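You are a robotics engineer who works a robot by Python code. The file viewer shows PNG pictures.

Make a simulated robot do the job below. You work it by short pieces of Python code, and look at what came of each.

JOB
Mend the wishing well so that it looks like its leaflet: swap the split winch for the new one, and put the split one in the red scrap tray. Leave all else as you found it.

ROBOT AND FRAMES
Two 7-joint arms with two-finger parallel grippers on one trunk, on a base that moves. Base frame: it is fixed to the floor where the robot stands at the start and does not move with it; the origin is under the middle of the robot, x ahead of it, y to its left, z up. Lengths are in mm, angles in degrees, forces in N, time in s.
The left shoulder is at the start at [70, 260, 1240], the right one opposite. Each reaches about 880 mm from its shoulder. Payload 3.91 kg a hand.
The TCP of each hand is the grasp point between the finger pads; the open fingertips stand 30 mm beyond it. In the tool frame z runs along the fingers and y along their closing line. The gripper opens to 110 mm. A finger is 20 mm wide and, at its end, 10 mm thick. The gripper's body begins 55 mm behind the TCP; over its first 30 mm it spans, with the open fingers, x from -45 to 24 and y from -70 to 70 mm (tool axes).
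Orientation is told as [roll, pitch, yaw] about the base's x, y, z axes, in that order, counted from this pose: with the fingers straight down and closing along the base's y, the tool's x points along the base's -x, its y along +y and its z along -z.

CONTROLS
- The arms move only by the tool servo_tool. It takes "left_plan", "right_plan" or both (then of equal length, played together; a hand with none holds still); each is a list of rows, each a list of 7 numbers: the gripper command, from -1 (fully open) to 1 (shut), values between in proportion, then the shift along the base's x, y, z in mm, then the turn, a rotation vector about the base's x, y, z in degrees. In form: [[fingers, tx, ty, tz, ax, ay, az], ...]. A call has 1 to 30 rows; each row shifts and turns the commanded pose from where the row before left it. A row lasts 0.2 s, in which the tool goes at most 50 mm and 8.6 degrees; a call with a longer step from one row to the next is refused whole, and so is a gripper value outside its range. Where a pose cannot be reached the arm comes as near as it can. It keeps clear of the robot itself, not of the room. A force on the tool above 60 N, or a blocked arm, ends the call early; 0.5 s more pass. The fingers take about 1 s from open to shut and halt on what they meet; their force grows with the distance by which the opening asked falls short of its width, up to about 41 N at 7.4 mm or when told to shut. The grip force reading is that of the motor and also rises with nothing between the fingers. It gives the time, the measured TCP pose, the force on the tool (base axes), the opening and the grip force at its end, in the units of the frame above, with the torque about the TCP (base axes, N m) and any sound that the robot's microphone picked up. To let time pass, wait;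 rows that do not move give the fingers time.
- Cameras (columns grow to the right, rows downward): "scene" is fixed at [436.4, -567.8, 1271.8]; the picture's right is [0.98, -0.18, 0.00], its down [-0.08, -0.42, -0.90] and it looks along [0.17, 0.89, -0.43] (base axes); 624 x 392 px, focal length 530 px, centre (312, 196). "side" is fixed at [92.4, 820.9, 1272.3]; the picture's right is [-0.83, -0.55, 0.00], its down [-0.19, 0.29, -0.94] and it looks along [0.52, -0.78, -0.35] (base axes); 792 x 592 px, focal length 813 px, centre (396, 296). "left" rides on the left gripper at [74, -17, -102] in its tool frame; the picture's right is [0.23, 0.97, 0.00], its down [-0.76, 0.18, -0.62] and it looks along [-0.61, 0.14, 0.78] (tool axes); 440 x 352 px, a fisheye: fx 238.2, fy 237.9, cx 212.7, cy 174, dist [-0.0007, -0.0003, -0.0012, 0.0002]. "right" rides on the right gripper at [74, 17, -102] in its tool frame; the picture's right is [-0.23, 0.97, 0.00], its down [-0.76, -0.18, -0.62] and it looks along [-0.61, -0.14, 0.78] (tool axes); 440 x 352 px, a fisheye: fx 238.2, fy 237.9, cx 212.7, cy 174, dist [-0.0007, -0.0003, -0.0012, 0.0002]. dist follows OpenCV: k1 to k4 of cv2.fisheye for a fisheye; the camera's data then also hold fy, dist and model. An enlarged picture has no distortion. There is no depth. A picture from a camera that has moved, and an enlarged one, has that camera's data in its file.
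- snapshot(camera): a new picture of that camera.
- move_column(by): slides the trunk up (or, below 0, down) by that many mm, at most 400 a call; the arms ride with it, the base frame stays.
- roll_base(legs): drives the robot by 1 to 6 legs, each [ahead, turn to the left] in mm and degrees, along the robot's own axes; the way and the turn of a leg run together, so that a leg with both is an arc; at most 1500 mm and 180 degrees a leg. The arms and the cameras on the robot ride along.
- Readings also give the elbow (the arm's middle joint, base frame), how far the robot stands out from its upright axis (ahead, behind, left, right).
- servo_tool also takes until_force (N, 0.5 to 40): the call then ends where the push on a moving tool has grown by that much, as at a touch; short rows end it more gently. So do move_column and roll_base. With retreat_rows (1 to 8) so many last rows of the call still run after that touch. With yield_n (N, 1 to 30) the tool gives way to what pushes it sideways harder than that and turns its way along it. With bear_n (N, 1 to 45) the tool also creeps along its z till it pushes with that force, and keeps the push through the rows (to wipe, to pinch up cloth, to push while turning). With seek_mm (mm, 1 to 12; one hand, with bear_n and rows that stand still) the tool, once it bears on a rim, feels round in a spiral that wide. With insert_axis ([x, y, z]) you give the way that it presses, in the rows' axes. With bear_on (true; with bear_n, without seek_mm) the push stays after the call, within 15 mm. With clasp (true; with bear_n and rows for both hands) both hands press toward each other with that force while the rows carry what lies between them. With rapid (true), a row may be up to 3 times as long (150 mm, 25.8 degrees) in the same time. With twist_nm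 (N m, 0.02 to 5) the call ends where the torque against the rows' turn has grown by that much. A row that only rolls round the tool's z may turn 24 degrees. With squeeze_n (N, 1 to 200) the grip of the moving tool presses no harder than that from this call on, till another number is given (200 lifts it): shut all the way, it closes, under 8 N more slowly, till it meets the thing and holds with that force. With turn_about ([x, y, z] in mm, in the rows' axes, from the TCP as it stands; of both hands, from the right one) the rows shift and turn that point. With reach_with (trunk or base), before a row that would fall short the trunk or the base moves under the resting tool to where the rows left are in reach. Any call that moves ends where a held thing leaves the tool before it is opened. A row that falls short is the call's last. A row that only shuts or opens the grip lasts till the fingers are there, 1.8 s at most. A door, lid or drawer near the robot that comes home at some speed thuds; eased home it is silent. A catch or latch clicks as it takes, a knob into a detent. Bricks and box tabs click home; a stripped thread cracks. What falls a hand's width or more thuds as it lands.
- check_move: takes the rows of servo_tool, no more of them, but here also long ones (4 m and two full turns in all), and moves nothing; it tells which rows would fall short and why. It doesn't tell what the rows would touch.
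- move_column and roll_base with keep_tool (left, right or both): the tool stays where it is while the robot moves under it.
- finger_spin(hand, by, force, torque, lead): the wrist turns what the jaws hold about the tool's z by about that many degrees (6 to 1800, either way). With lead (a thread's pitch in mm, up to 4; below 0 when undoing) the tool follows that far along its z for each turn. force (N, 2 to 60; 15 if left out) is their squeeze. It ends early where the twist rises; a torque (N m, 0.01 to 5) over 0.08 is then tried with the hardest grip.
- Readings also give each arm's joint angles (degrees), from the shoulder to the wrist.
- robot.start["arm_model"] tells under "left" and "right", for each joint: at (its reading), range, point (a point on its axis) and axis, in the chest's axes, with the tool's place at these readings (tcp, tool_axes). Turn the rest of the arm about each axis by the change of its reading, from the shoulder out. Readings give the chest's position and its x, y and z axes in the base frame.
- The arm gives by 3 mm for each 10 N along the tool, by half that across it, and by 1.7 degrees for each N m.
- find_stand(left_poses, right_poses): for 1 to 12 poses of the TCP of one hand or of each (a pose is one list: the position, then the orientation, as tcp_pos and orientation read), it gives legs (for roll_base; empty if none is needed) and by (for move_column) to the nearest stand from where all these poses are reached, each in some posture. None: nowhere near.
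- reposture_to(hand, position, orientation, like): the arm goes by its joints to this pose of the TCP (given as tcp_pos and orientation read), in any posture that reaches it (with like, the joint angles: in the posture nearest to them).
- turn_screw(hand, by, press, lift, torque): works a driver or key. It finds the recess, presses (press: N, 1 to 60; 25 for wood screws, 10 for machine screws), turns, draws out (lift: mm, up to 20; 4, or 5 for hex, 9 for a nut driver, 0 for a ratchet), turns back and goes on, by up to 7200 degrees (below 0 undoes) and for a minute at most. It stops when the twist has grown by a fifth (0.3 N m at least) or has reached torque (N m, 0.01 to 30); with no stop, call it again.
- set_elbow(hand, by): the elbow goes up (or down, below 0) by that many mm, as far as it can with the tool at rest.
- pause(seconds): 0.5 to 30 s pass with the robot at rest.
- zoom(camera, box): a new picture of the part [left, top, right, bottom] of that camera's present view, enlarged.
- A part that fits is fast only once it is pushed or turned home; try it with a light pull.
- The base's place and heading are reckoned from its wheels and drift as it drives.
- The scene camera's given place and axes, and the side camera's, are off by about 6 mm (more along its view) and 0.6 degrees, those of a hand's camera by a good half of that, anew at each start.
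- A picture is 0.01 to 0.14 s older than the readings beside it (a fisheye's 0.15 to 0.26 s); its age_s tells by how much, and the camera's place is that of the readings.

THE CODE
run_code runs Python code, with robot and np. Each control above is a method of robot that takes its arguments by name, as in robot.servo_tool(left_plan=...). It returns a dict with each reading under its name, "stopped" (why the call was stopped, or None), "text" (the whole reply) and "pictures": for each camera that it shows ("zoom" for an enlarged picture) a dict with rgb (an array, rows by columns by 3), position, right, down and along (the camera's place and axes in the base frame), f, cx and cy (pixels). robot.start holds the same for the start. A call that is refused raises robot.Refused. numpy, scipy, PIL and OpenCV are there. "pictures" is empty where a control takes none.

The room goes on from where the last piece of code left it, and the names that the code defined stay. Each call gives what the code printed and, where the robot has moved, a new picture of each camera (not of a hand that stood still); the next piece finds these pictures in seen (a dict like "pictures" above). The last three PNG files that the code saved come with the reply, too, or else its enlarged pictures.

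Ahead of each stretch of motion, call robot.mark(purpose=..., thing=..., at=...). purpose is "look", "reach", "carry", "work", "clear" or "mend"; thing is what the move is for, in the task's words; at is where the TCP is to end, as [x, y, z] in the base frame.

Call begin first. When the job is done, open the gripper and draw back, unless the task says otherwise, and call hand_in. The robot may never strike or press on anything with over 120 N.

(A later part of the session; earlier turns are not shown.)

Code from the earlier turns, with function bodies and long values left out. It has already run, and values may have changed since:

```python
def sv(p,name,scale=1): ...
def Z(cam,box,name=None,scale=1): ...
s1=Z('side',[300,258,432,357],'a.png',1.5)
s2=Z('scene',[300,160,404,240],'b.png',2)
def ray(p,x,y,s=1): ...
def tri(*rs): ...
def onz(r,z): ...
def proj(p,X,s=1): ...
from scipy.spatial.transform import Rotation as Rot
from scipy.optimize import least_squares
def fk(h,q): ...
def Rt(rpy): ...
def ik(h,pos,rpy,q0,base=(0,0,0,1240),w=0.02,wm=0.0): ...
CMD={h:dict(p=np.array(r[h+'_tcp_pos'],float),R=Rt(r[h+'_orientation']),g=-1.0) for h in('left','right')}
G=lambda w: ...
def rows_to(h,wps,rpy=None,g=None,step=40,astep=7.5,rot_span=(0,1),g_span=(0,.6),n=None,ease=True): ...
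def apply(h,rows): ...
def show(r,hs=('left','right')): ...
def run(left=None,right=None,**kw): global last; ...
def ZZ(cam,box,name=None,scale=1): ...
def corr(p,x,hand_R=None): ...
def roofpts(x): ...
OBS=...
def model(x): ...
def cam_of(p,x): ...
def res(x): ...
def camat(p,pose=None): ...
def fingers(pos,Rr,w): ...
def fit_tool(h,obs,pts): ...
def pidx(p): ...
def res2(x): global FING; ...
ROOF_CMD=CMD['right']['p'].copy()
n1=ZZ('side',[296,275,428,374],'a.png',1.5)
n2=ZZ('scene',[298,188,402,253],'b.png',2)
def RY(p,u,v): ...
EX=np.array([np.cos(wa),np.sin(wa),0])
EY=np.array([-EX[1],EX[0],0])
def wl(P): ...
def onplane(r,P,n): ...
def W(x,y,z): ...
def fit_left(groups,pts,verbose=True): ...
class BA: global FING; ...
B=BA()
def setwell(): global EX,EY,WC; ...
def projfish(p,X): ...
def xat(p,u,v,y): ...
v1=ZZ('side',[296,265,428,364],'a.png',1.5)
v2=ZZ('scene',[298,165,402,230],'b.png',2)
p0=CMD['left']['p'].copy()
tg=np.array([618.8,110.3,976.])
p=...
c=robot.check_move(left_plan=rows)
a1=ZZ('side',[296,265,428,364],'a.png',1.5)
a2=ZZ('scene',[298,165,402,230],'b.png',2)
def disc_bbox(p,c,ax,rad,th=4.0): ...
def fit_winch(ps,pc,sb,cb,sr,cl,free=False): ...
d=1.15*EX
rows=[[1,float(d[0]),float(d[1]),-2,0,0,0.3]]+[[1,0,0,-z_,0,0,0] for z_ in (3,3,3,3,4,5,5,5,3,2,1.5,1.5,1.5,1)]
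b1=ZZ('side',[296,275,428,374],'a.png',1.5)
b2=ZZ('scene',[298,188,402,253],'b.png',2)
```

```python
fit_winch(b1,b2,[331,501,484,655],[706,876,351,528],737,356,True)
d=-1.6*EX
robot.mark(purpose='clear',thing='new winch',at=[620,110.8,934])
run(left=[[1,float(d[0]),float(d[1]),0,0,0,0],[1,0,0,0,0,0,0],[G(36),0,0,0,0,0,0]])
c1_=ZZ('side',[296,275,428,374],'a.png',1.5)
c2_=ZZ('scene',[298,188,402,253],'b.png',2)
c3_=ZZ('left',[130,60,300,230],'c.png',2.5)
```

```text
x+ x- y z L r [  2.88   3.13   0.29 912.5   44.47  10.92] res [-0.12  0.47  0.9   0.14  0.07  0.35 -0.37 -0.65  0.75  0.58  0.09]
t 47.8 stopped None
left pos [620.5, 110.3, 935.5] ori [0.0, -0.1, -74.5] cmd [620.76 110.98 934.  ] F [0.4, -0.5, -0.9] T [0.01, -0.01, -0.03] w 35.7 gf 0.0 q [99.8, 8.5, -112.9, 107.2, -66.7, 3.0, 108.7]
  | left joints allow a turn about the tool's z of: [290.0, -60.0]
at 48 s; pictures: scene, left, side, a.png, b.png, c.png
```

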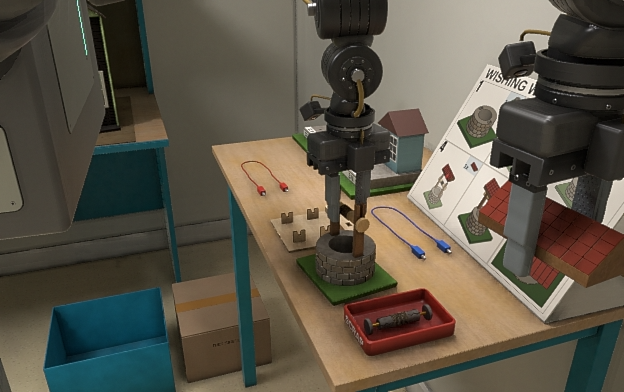

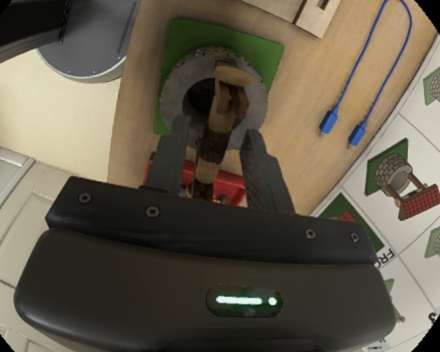

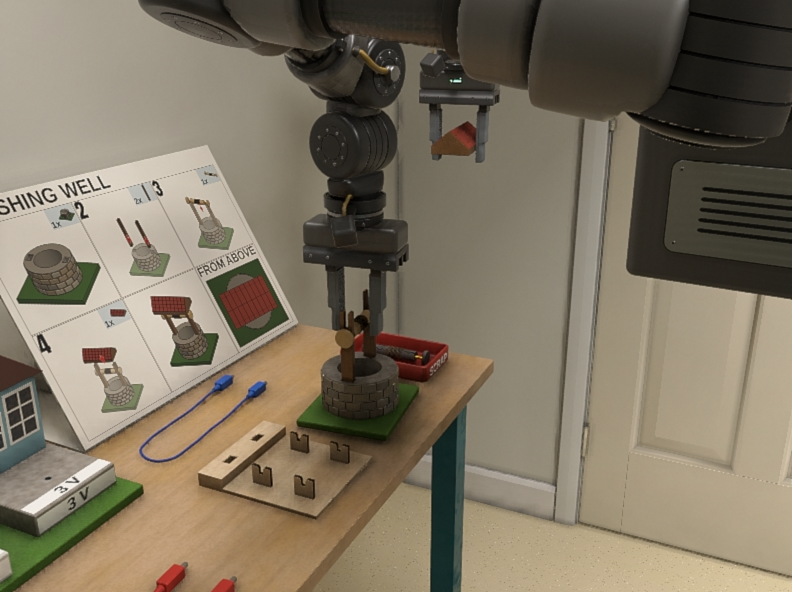

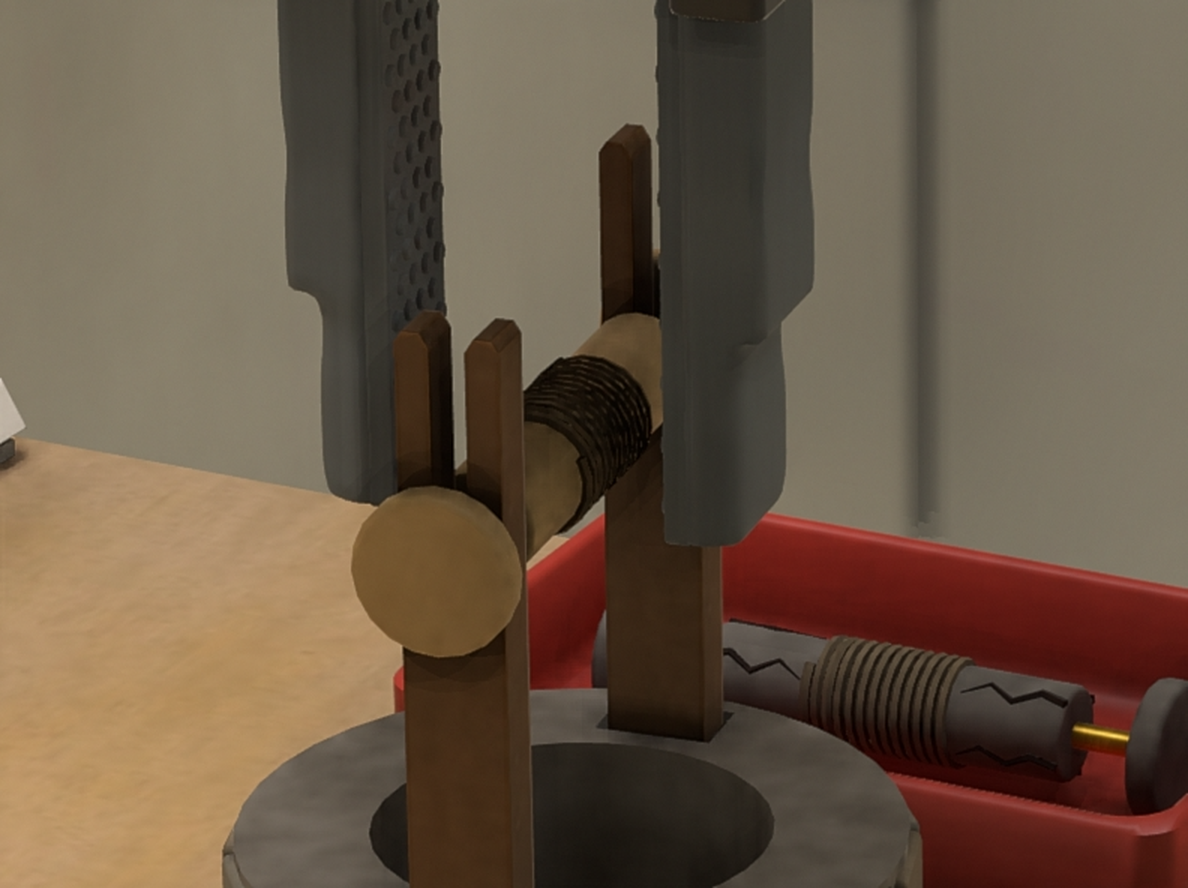

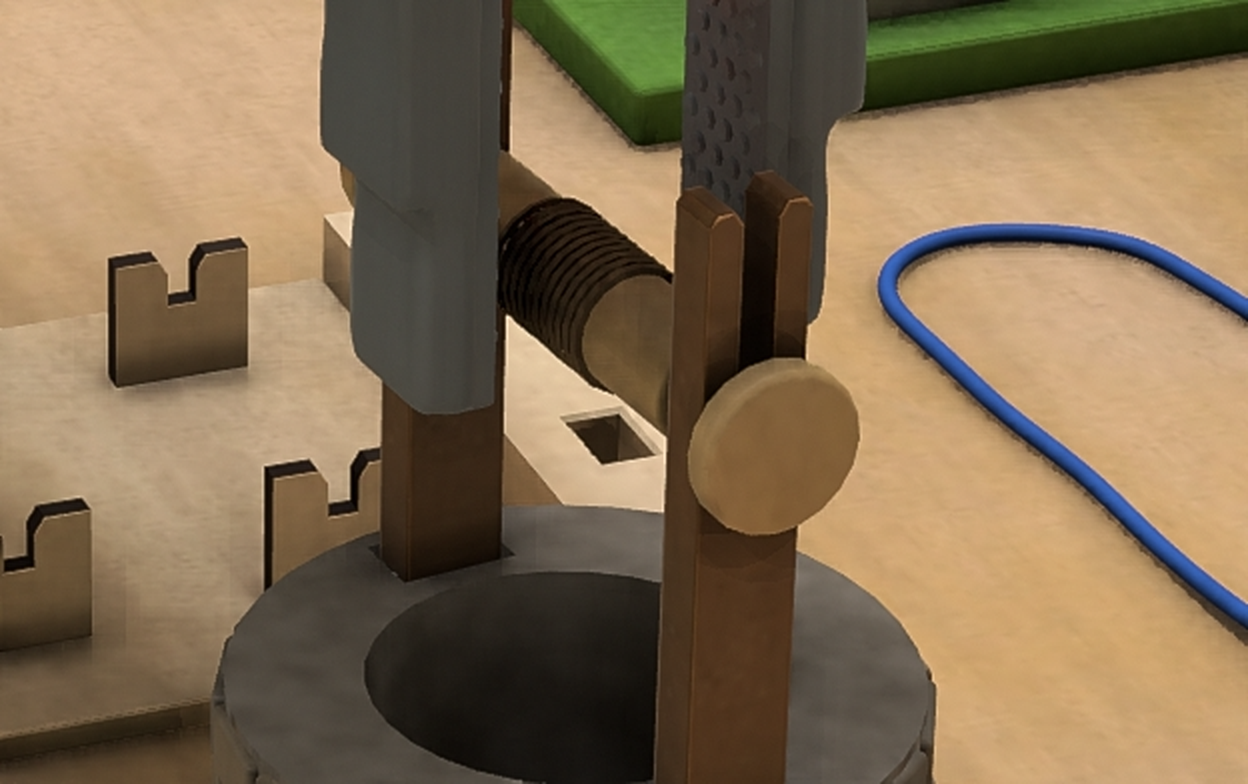

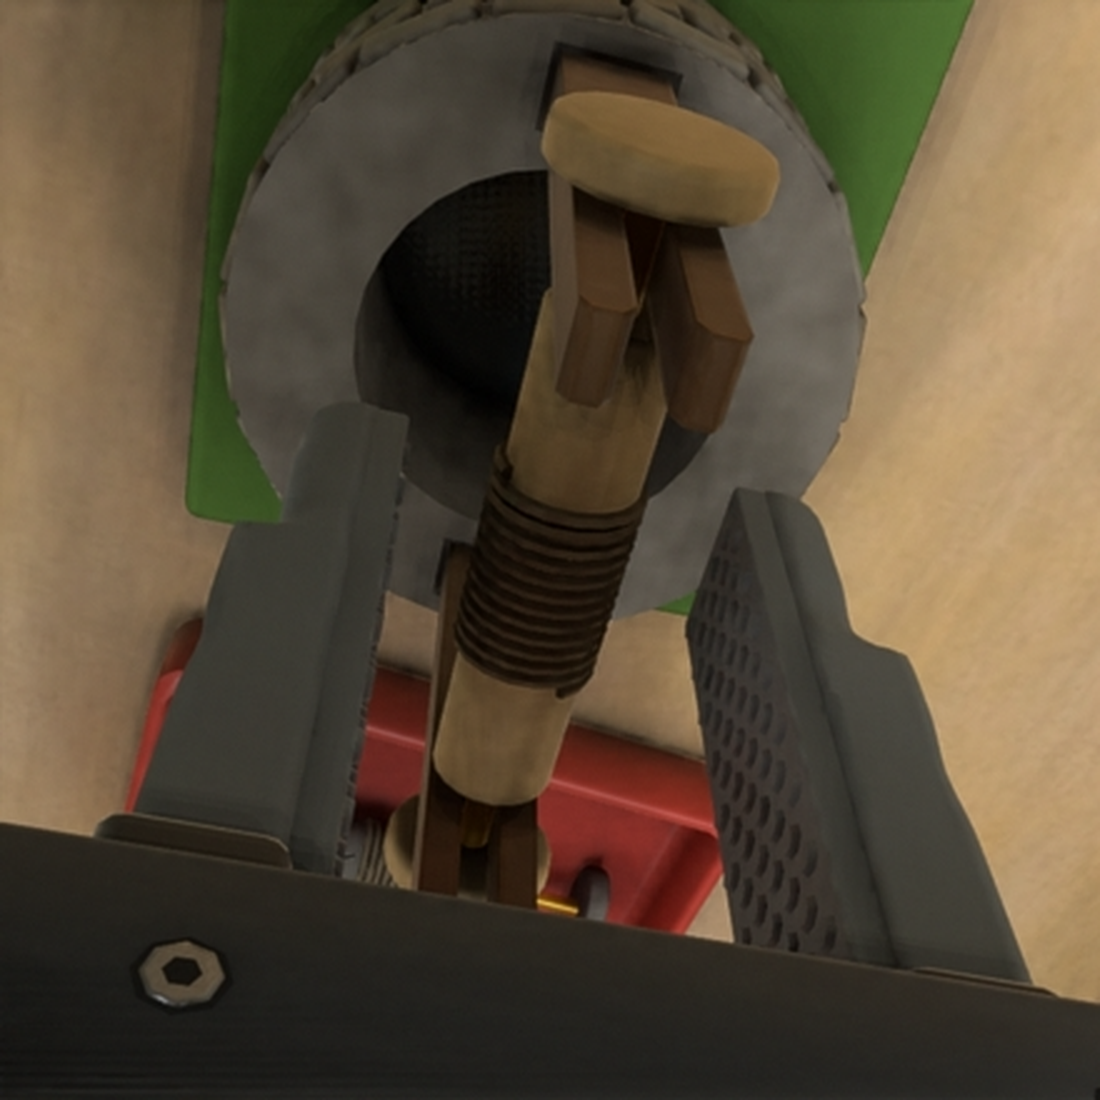

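```python
pL=CMD['left']['p'].copy()
N=18
rl=rows_to('left',[pL+[0,0,30],pL+[0,3,60],[612,220,1060],[600,420,1090]],g=G(110),g_span=(0.35,1),n=14)
rl+= [[-1,0,0,0,0,0,0]]*(N-14)
tgR=ROOF_CMD+[0,0,21]
rr=rows_to('right',[[645,-20,1058],[620,100,1018],tgR+[0,0,18],tgR],n=N)
a=pL.copy();b=CMD['right']['p'].copy()
for u,v in zip(rl,rr): a+=u[1:4];b+=v[1:4];print(a,b,round(np.linalg.norm(u[1:4])),round(np.linalg.norm(v[1:4])),round(u[0],2))
print(robot.check_move(left_plan=rl,right_plan=rr)['text'])
```

```text
[620.76 110.98 949.6 ] [ 687.63 -237.42 1069.96] 16 13 0.35
[620.76 111.18 971.04] [ 684.53 -221.1  1069.8 ] 21 17 0.35
[620.75 114.42 995.8 ] [ 680.81 -201.56 1069.43] 25 20 0.35
[ 619.72  128.44 1016.32] [ 676.53 -179.32 1068.8 ] 25 23 0.35
[ 617.23  157.03 1035.7 ] [ 671.8  -154.9  1067.84] 35 25 0.33
[ 614.08  193.46 1051.63] [ 666.7  -128.8  1066.52] 40 27 0.18
[ 611.44  227.84 1062.07] [ 661.32 -101.51 1064.83] 36 28 0.03
[ 609.21  260.42 1070.11] [ 655.76  -73.49 1062.77] 34 29 -0.11
[ 607.1   293.05 1077.06] [ 650.09  -45.21 1060.38] 33 29 -0.26
[ 605.16  324.78 1082.55] [ 644.41  -17.08 1057.7 ] 32 29 -0.41
[ 603.44  354.52 1086.41] [ 638.25   13.12 1053.21] 30 31 -0.56
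[ 601.99  381.13 1088.72] [ 631.97   43.6  1046.17] 27 32 -0.7
[ 600.83  403.38 1089.76] [ 626.41   70.25 1037.1 ] 22 29 -0.85
[ 600.  420. 1090.] [ 622.17   90.14 1026.63] 17 23 -1.0
[ 600.  420. 1090.] [ 619.52  102.1  1015.06] 0 17 -1
[ 600.  420. 1090.] [617.76 109.69 996.21] 0 20 -1
[ 600.  420. 1090.] [617.4  111.2  979.55] 0 17 -1
[ 600.  420. 1090.] [617.4 111.2 967. ] 0 13 -1
every row is in reach
at 48 s; pictures: scene, side
```

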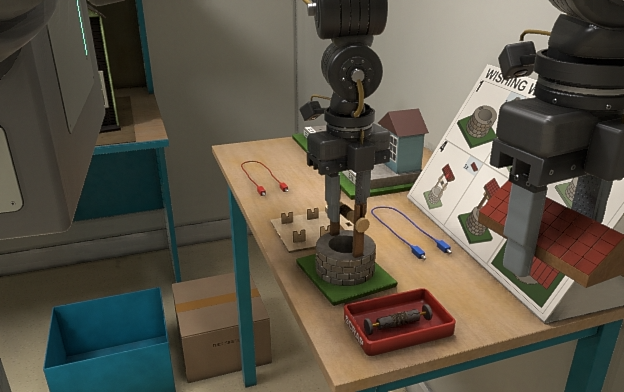

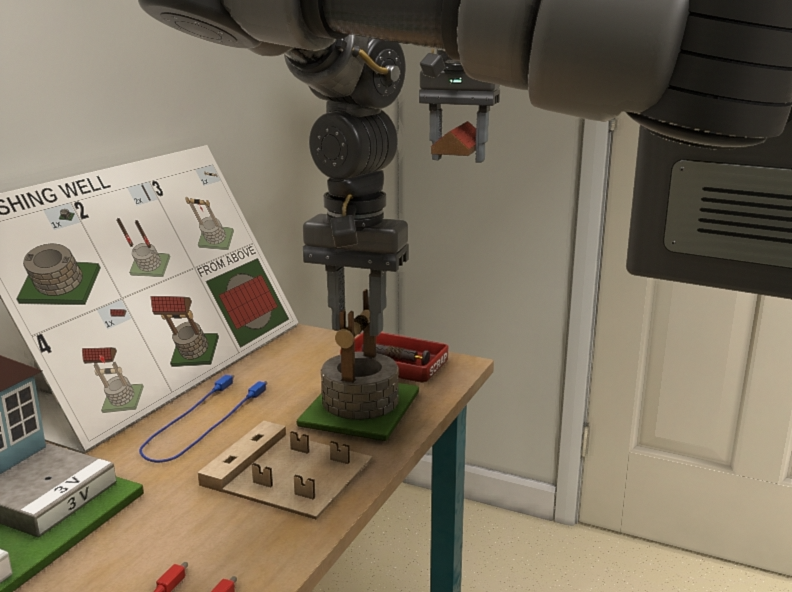

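```python
robot.mark(purpose='carry',thing='roof of the wishing well',at=[618.8,110.6,946])
run(left=rl,right=rr)
d1=ZZ('side',[296,245,428,344],'a.png',1.5)
d2=ZZ('scene',[298,152,402,217],'b.png',2)
d3=ZZ('right',[110,25,330,225],'c.png',2.5)
```

```text
t 51.9 stopped None
left pos [598.5, 418.1, 1092.5] ori [0.2, 0.1, -74.6] cmd [ 600.  420. 1090.] F [0.3, -0.4, -0.5] T [-0.04, -0.02, -0.02] w 109.7 gf 0.0 q [130.2, 50.4, -125.9, 116.0, -76.4, 20.3, 71.3]
right pos [619.0, 112.1, 967.0] ori [-0.2, -0.1, -74.8] cmd [617.4 111.2 967. ] F [-0.7, 0.5, -0.5] T [0.02, 0.01, -0.02] w 55.9 gf 20.4 q [104.4, -12.8, -112.5, 88.2, -64.8, 14.8, -89.6]
  | left joints allow a turn about the tool's z of: [240.0, -100.0]
  | right joints allow a turn about the tool's z of: [260.0, -90.0]
at 52 s; pictures: scene, right, left, side, a.png, b.png, c.png
```

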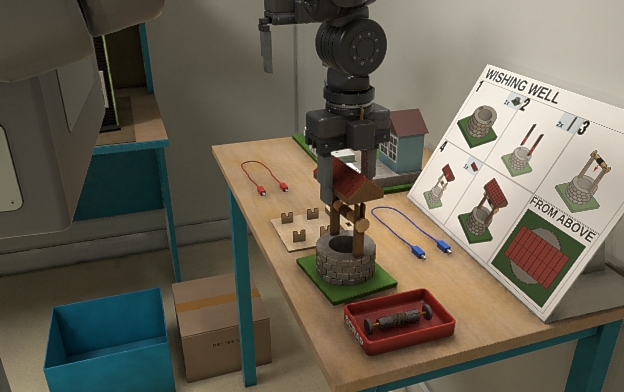

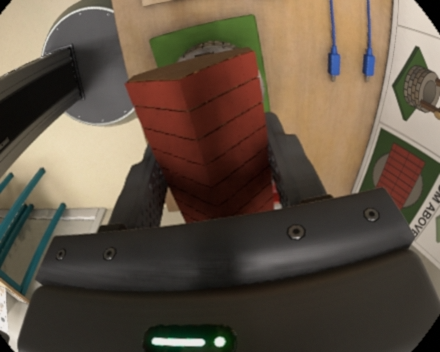

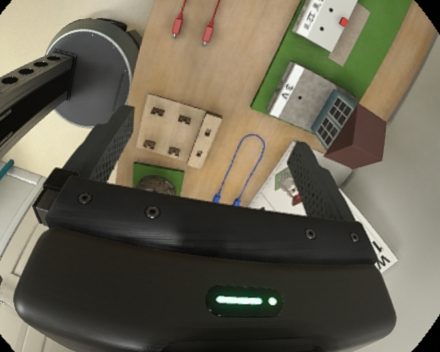

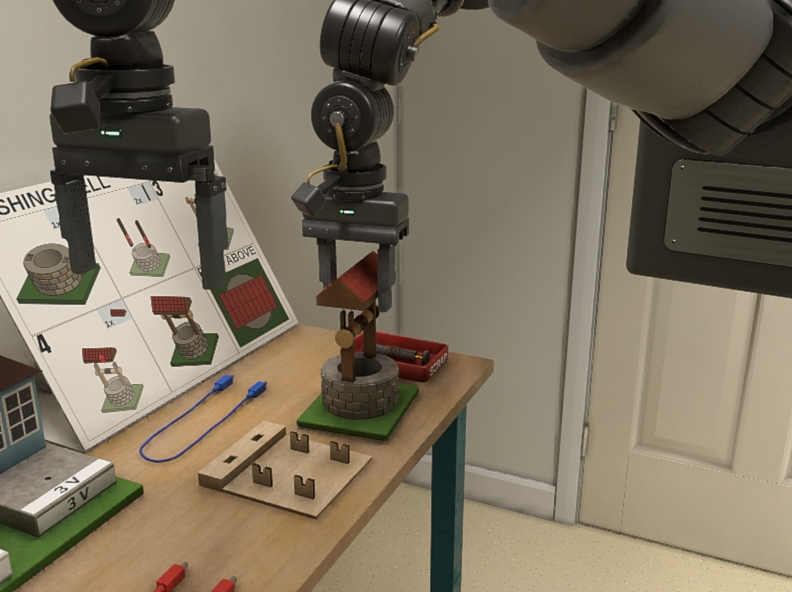

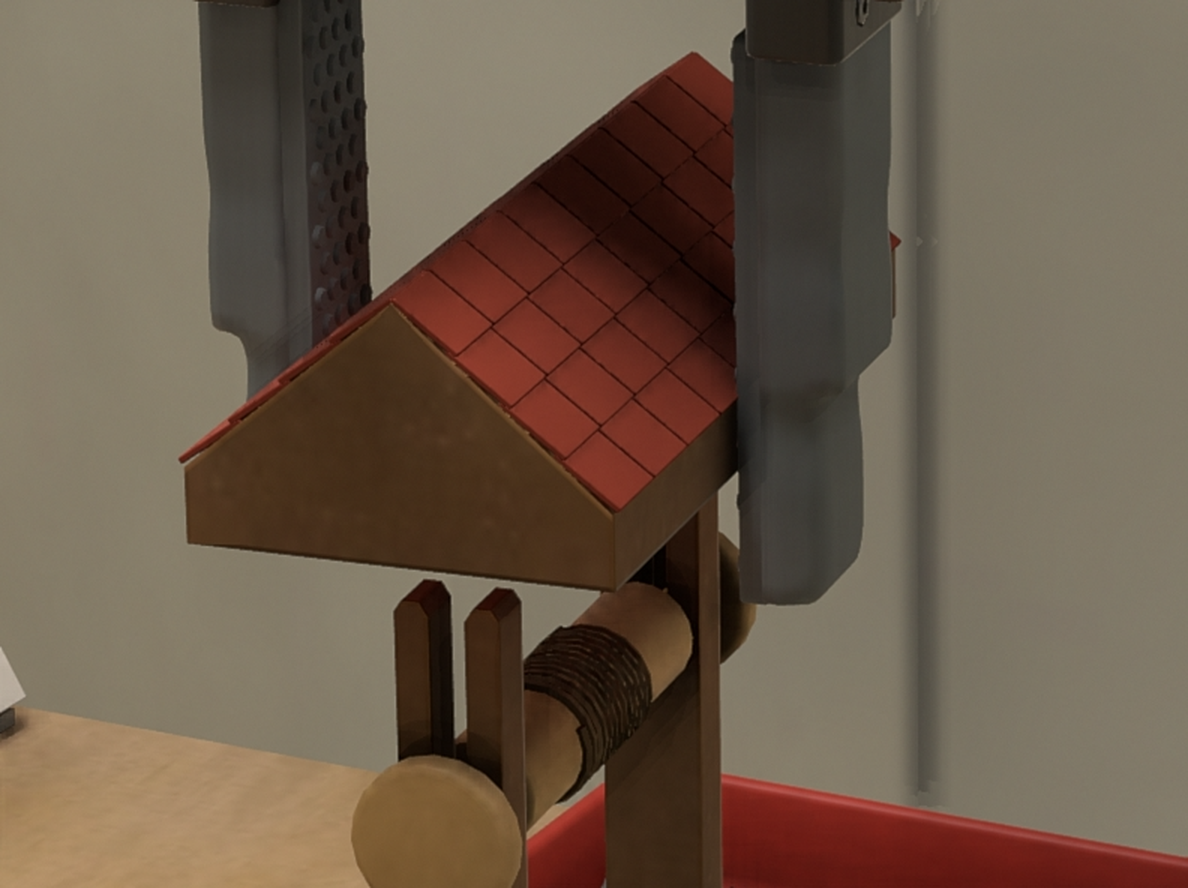

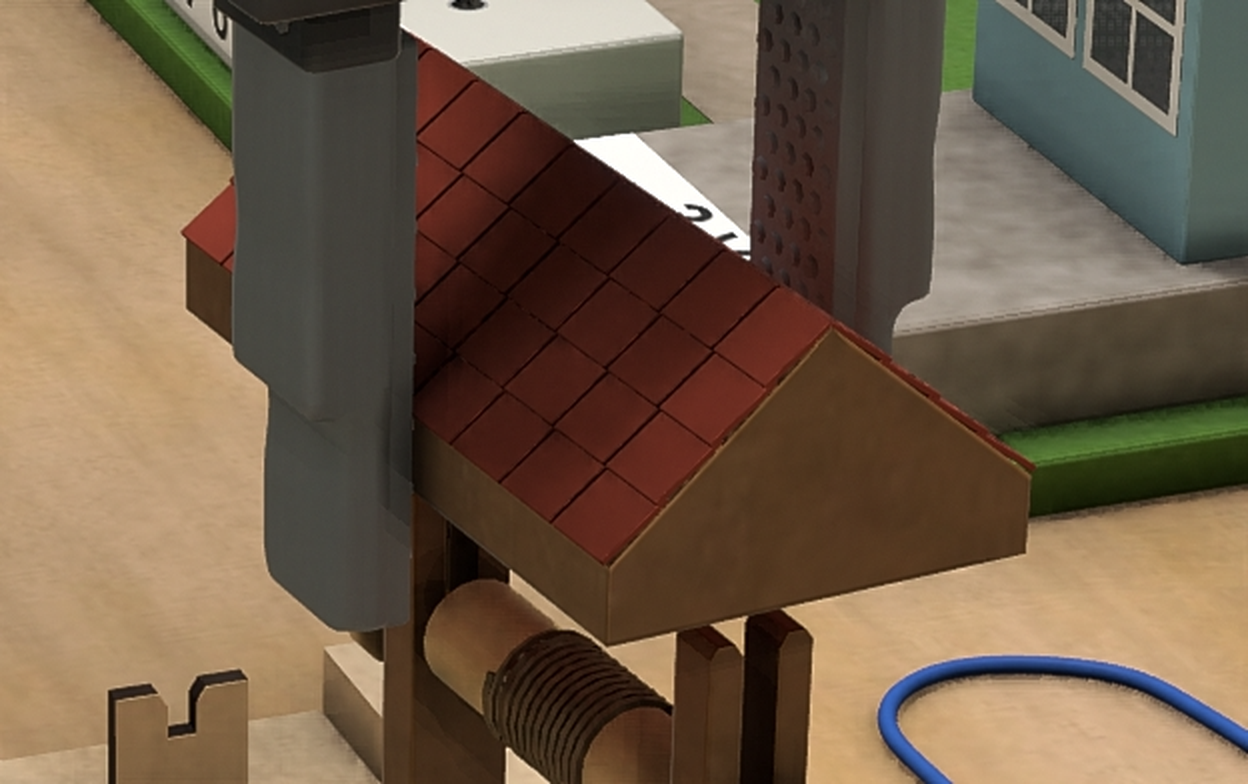

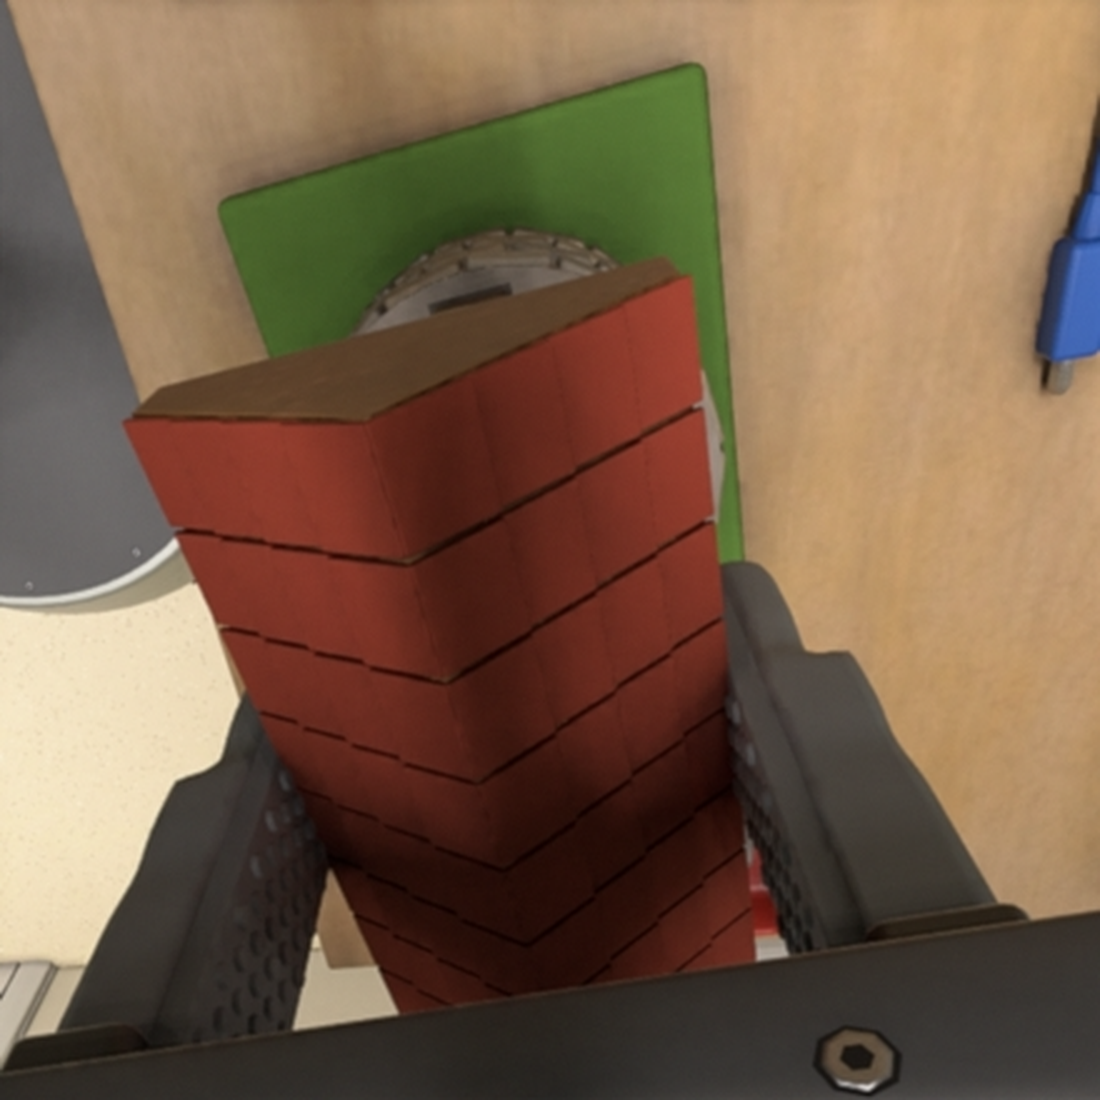

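```python
RF=B.v['roof'].copy()
def fit_roof(obs):
    def f(x):
        d=roofpts(np.r_[x[:4],RF[4:]]); Rr=Rot.from_rotvec(np.radians(x[4]*EX+x[5]*EY)).as_matrix(); c=x[:3]-[0,0,RF[7]]
        return np.concatenate([proj(camat(p),c+Rr@(d[k]-c),p['s'])-[u,v] for p,k,u,v in obs])
    s=least_squares(f,np.r_[RF[:4],0,0]); print('roof',wl(s.x[:3]),'yaw',s.x[3],'tilt',s.x[4:],'rms',np.sqrt(np.mean(s.fun**2))); return s.x
fit_roof([o_ for o_ in OBS if o_[0] is s1 or o_[0] is s2])
fit_roof([(d1,'r+',391,300),(d1,'r-',694,52),(d1,'e-+',619,511),(d1,'e--',901,241),(d1,'e++',179,459),(d1,'b-+',615,590),(d1,'b--',895,315),(d1,'b++',188,542),
(d2,'r-',833,322),(d2,'e-+',182,233),(d2,'e--',605,563),(d2,'e+-',1036,467),(d2,'b-+',187,309),(d2,'b--',607,644),(d2,'b+-',1025,552)])
for nm,a in [('+y -x',(d1,494,597)),('+y +x',(d1,424,588)),('-y -x',(d2,708,632)),('-y +x',(d2,779,616))]:
    print(nm,wl(onz(RY(*a),942.65)))
for nm,a in [('+y -x',(n1,494,327)),('+y +x',(n1,423,318)),('-y -x',(n2,705,197)),('-y +x',(n2,776,182))]:
    print('before',nm,wl(onz(RY(*a),942.65)))
```

```text
roof [  0.06  -0.04 967.83] yaw 15.298174808603612 tilt [0.02 0.13] rms 1.0222798478138202
roof [ -0.09   0.94 987.31] yaw 15.291409954384873 tilt [0.04 0.14] rms 1.0187344884295728
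+y -x [ -4.76  35.77 942.65]
+y +x [  4.71  35.56 942.65]
-y -x [ -4.99 -36.61 942.65]
-y +x [  4.65 -36.65 942.65]
before +y -x [ -4.65  35.48 942.65]
before +y +x [  4.94  35.31 942.65]
before -y -x [ -4.9  -35.76 942.65]
before -y +x [  4.61 -36.03 942.65]
at 52 s; pictures: none, as the robot has not moved
```

```python
d=-0.8*EY
robot.mark(purpose='carry',thing='roof of the wishing well',at=[618.8,110.6,946])
run(right=[[1,float(d[0]),float(d[1]),-3,0,0,0],[1,0,0,-3,0,0,0],[1,0,0,-2.5,0,0,0]],until_force=3)
e1=ZZ('side',[296,245,428,344],'a.png',1.5)
e2=ZZ('scene',[298,152,402,217],'b.png',2)
```

```text
t 53.0 stopped None
right pos [619.3, 111.6, 958.9] ori [-0.2, -0.1, -74.8] cmd [617.61 110.43 958.5 ] F [0.9, 0.3, -0.8] T [-0.04, -0.02, 0.0] w 55.9 gf 20.7 q [103.7, -12.8, -113.0, 87.9, -64.4, 14.3, -89.8]
  | right joints allow a turn about the tool's z of: [270.0, -90.0]
at 53 s; pictures: scene, right, side, a.png, b.png
```

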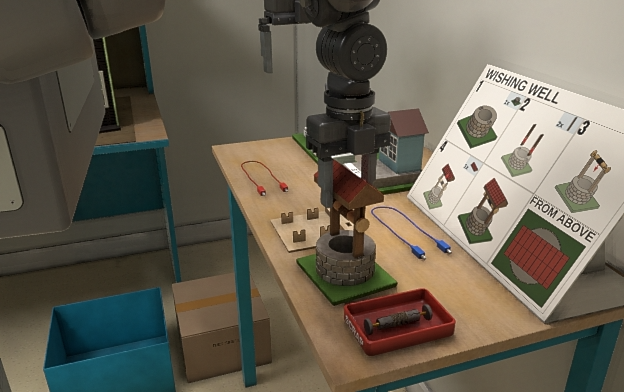

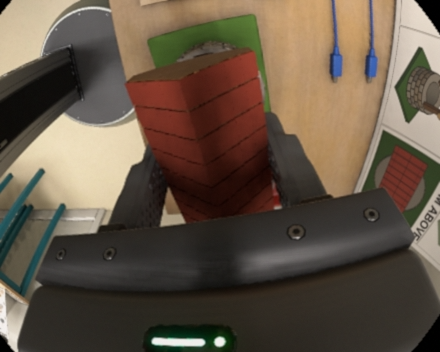

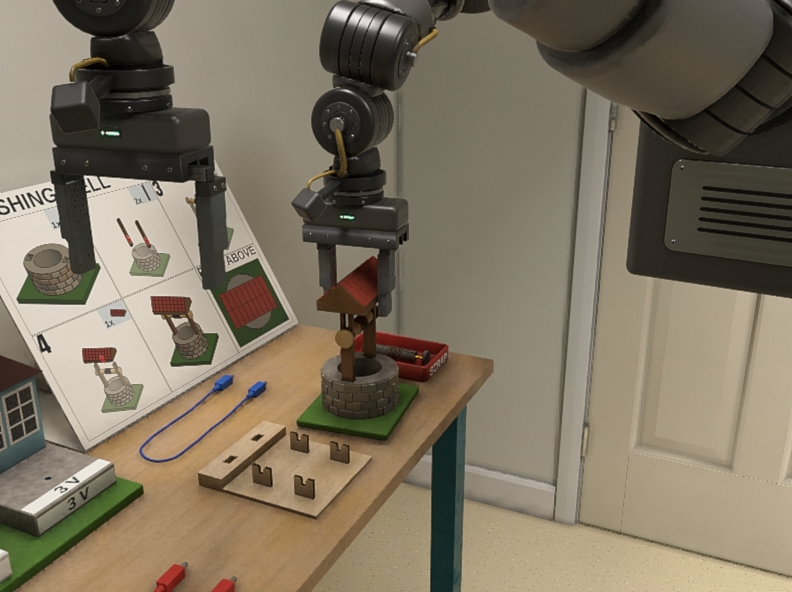

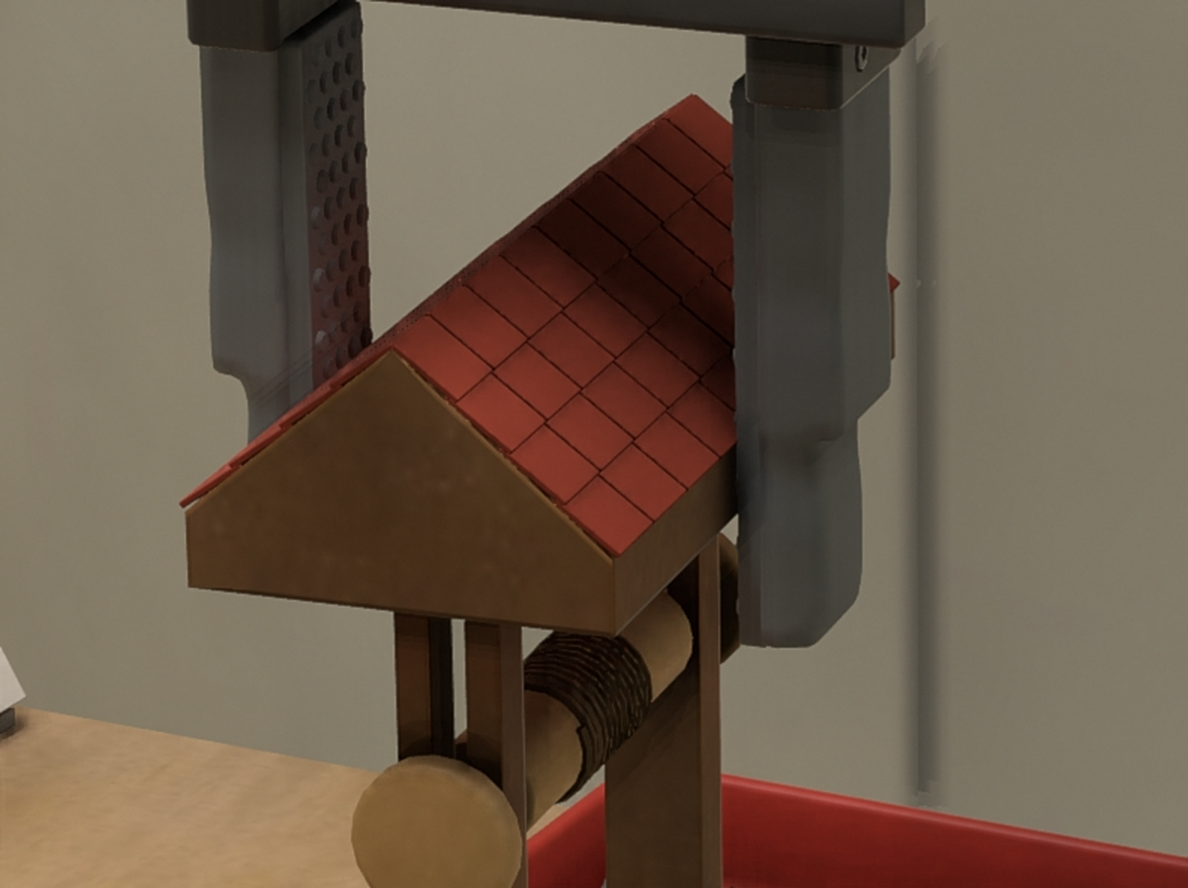

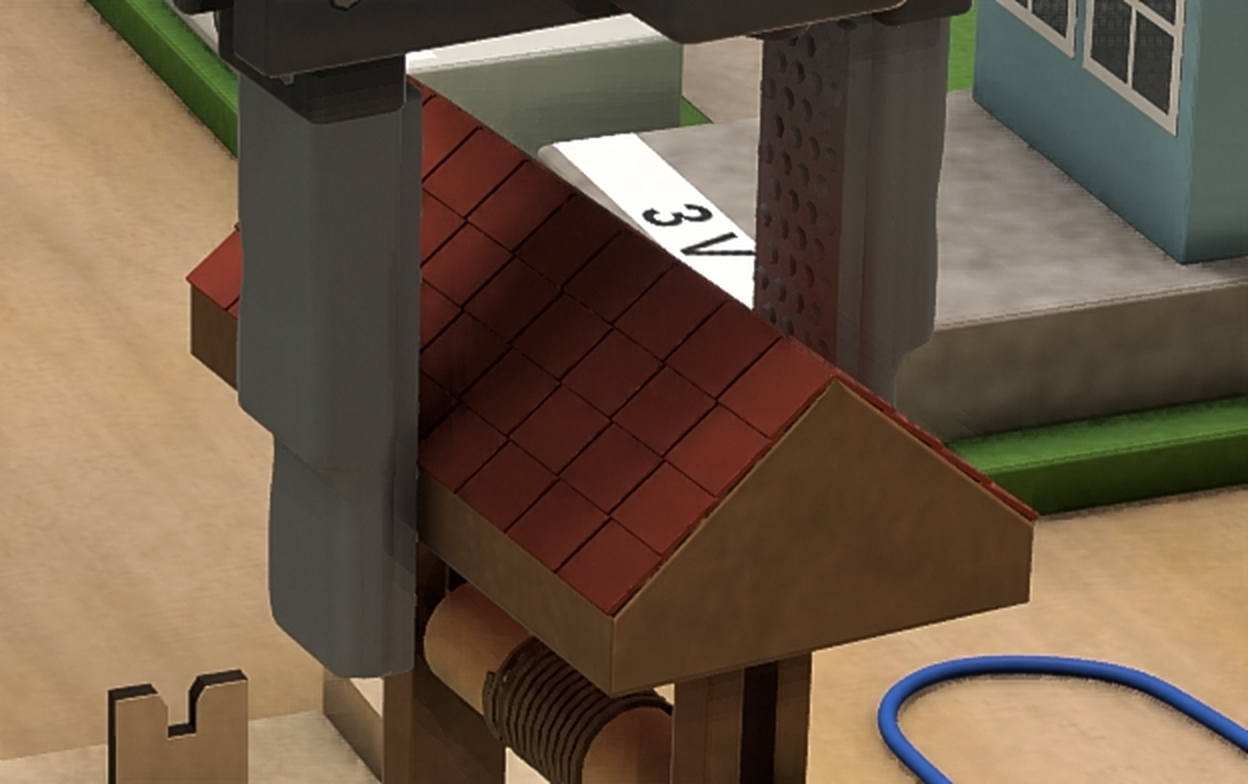

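```python
xr=fit_roof([(e1,'r+',391,345),(e1,'r-',694,95),(e1,'e-+',618,556),(e1,'e--',900,283),(e1,'e++',180,503),(e1,'b-+',614,635),(e1,'b--',894,357),(e1,'b++',189,586),
(e2,'r-',837,375),(e2,'e-+',187,279),(e2,'e--',610,615),(e2,'e+-',1039,518),(e2,'b-+',192,353),(e2,'b--',611,695),(e2,'b+-',1028,601)])
```

```text
roof [  0.31   0.31 981.15] yaw 15.26678421281921 tilt [0.15 0.14] rms 1.1150300377276057
at 53 s; pictures: none, as the robot has not moved
```

```python
d=-0.4*EY-0.35*EX
robot.mark(purpose='carry',thing='roof of the wishing well',at=[618.8,110.6,946])
run(right=[[1,float(d[0]),float(d[1]),-2,0,0,0]]+[[1,0,0,-z_,0,0,0] for z_ in (2,2,2,2,1.5,1.5,1,1,1)],until_force=4)
g1=ZZ('side',[296,258,428,357],'a.png',1.5)
g2=ZZ('scene',[298,160,402,225],'b.png',2)
```

```text
t 55.5 stopped stopped in row 10 (right hand): the force on the tool changed by as much as was asked; the commanded pose now lies on the row's line, as far along as the tool got
right pos [619.4, 110.8, 945.8] ori [-0.2, -0.1, -74.8] cmd [619.4 110.8 945.8] F [-0.8, 0.9, 1.6] T [-0.03, -0.01, 0.02] w 55.9 gf 20.5 q [102.2, -13.1, -114.0, 87.3, -63.8, 13.2, -90.1]
  | right joints allow a turn about the tool's z of: [270.0, -90.0]
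  | stopped in row 10 (right hand): the force on the tool changed by as much as was asked; the commanded pose now lies on the row's line, as far along as the tool got
at 56 s; pictures: scene, right, side, a.png, b.png
```

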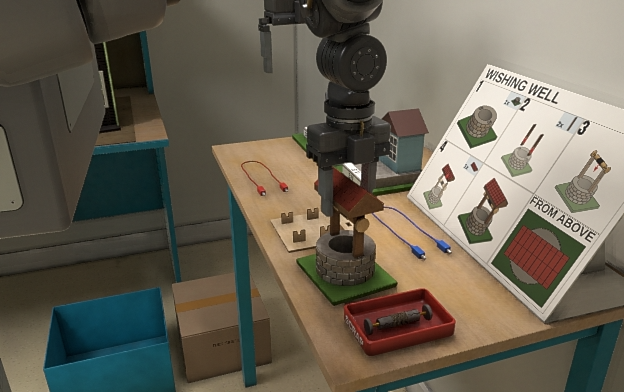

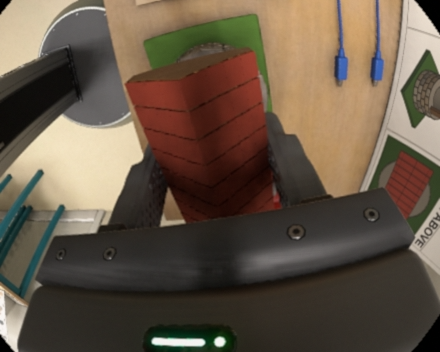

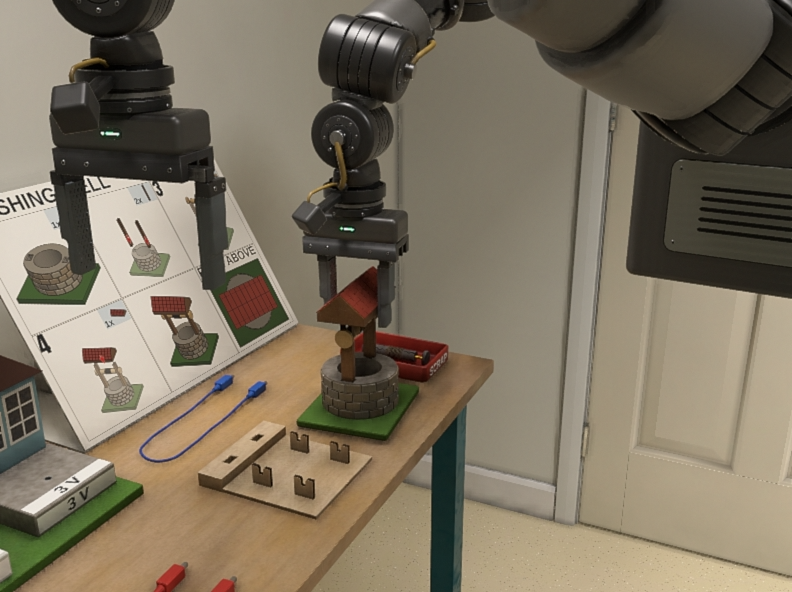

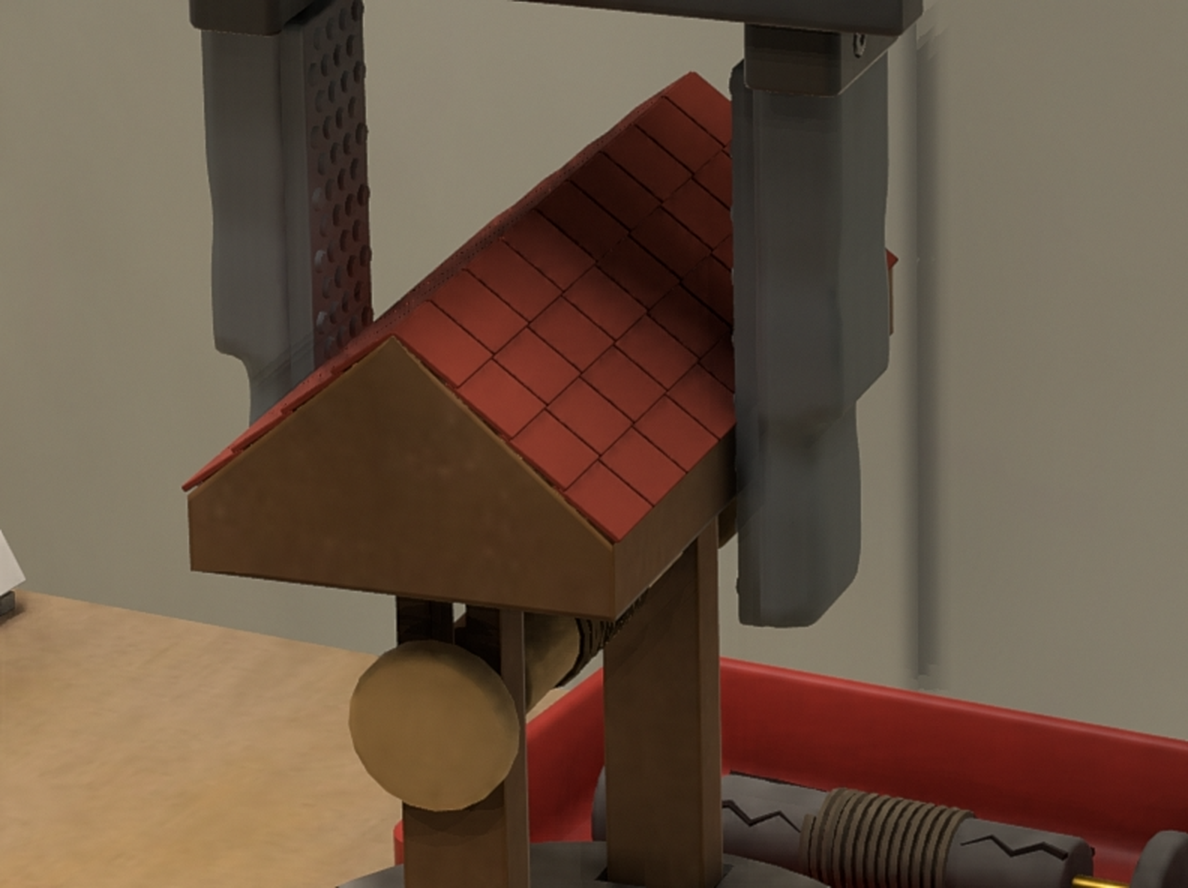

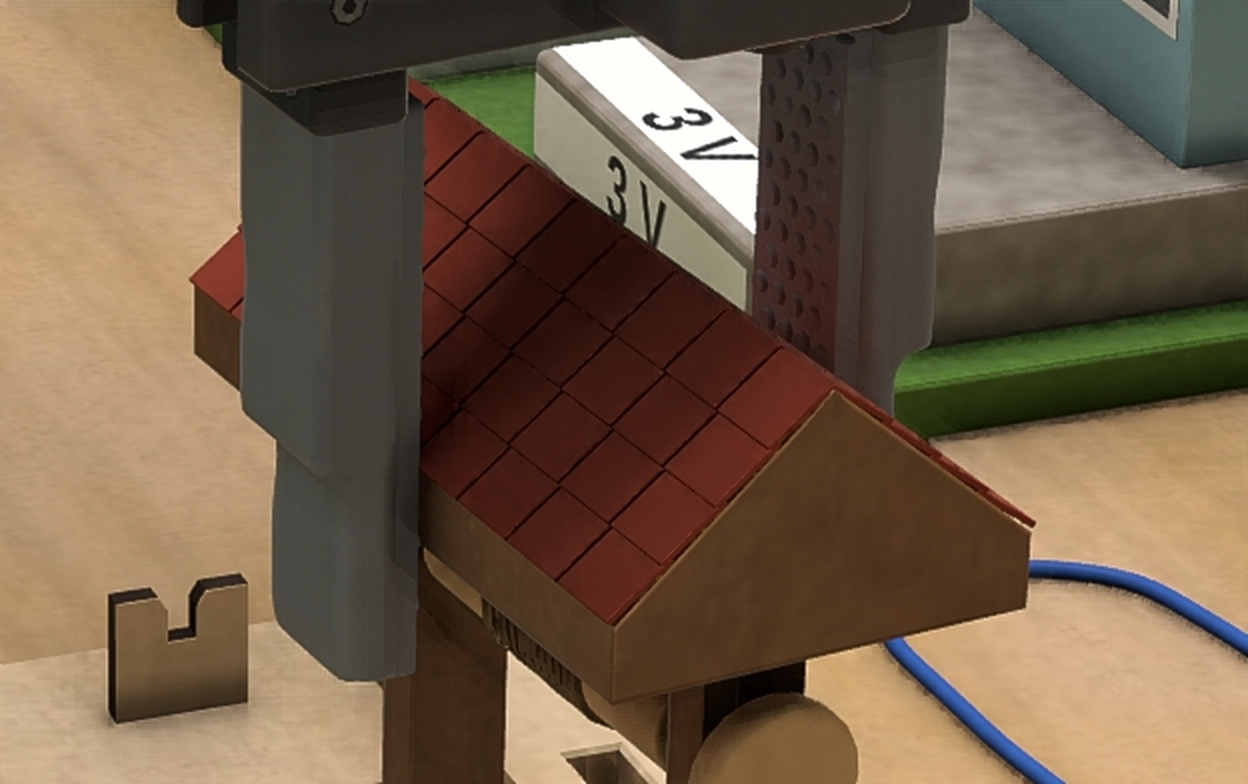

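```python
xr=fit_roof([(g1,'r+',393,335),(g1,'r-',693,71),(g1,'e-+',618,542),(g1,'e--',897,260),(g1,'e++',183,488),(g1,'b-+',614,620),(g1,'b++',191,571),
(g2,'r-',836,385),(g2,'e-+',190,280),(g2,'e--',611,624),(g2,'e+-',1036,523),(g2,'b-+',195,354),(g2,'b--',612,703),(g2,'b+-',1026,607)])
p0=CMD['right']['p'].copy()
op=[[G(72),0,0,0,0,0,0]]
apply('right',op)
rows=rows_to('right',[p0+[0,0,35],p0+[0,-2,70],[610,30,1085],[590,-110,1130]],g=-1,g_span=(0,.5),step=36)
c=robot.check_move(right_plan=op+rows); print(c['text'])
robot.mark(purpose='clear',thing='roof of the wishing well',at=[590,-110,1130])
if 'short' not in c['text']: run(right=op+rows)
i1=ZZ('side',[280,255,460,445],'a.png',1.5)
i2=ZZ('scene',[285,160,470,360],'b.png',2)
i3=ZZ('scene',[300,160,404,240],'c.png',2)
```

```text
roof [  0.68   0.21 967.74] yaw 15.377717079551767 tilt [0.03 0.12] rms 1.186541860991683
every row is in reach
t 59.3 stopped None
right pos [589.9, -109.9, 1131.8] ori [-0.2, -0.1, -74.7] cmd [ 590. -110. 1130.] F [0.2, 0.3, -0.4] T [0.0, -0.03, 0.0] w 109.9 gf 0.1 q [126.8, 23.2, -105.5, 125.9, -69.6, 27.1, -88.1]
  | right joints allow a turn about the tool's z of: [260.0, -80.0]
at 59 s; pictures: scene, right, side, a.png, b.png, c.png
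```

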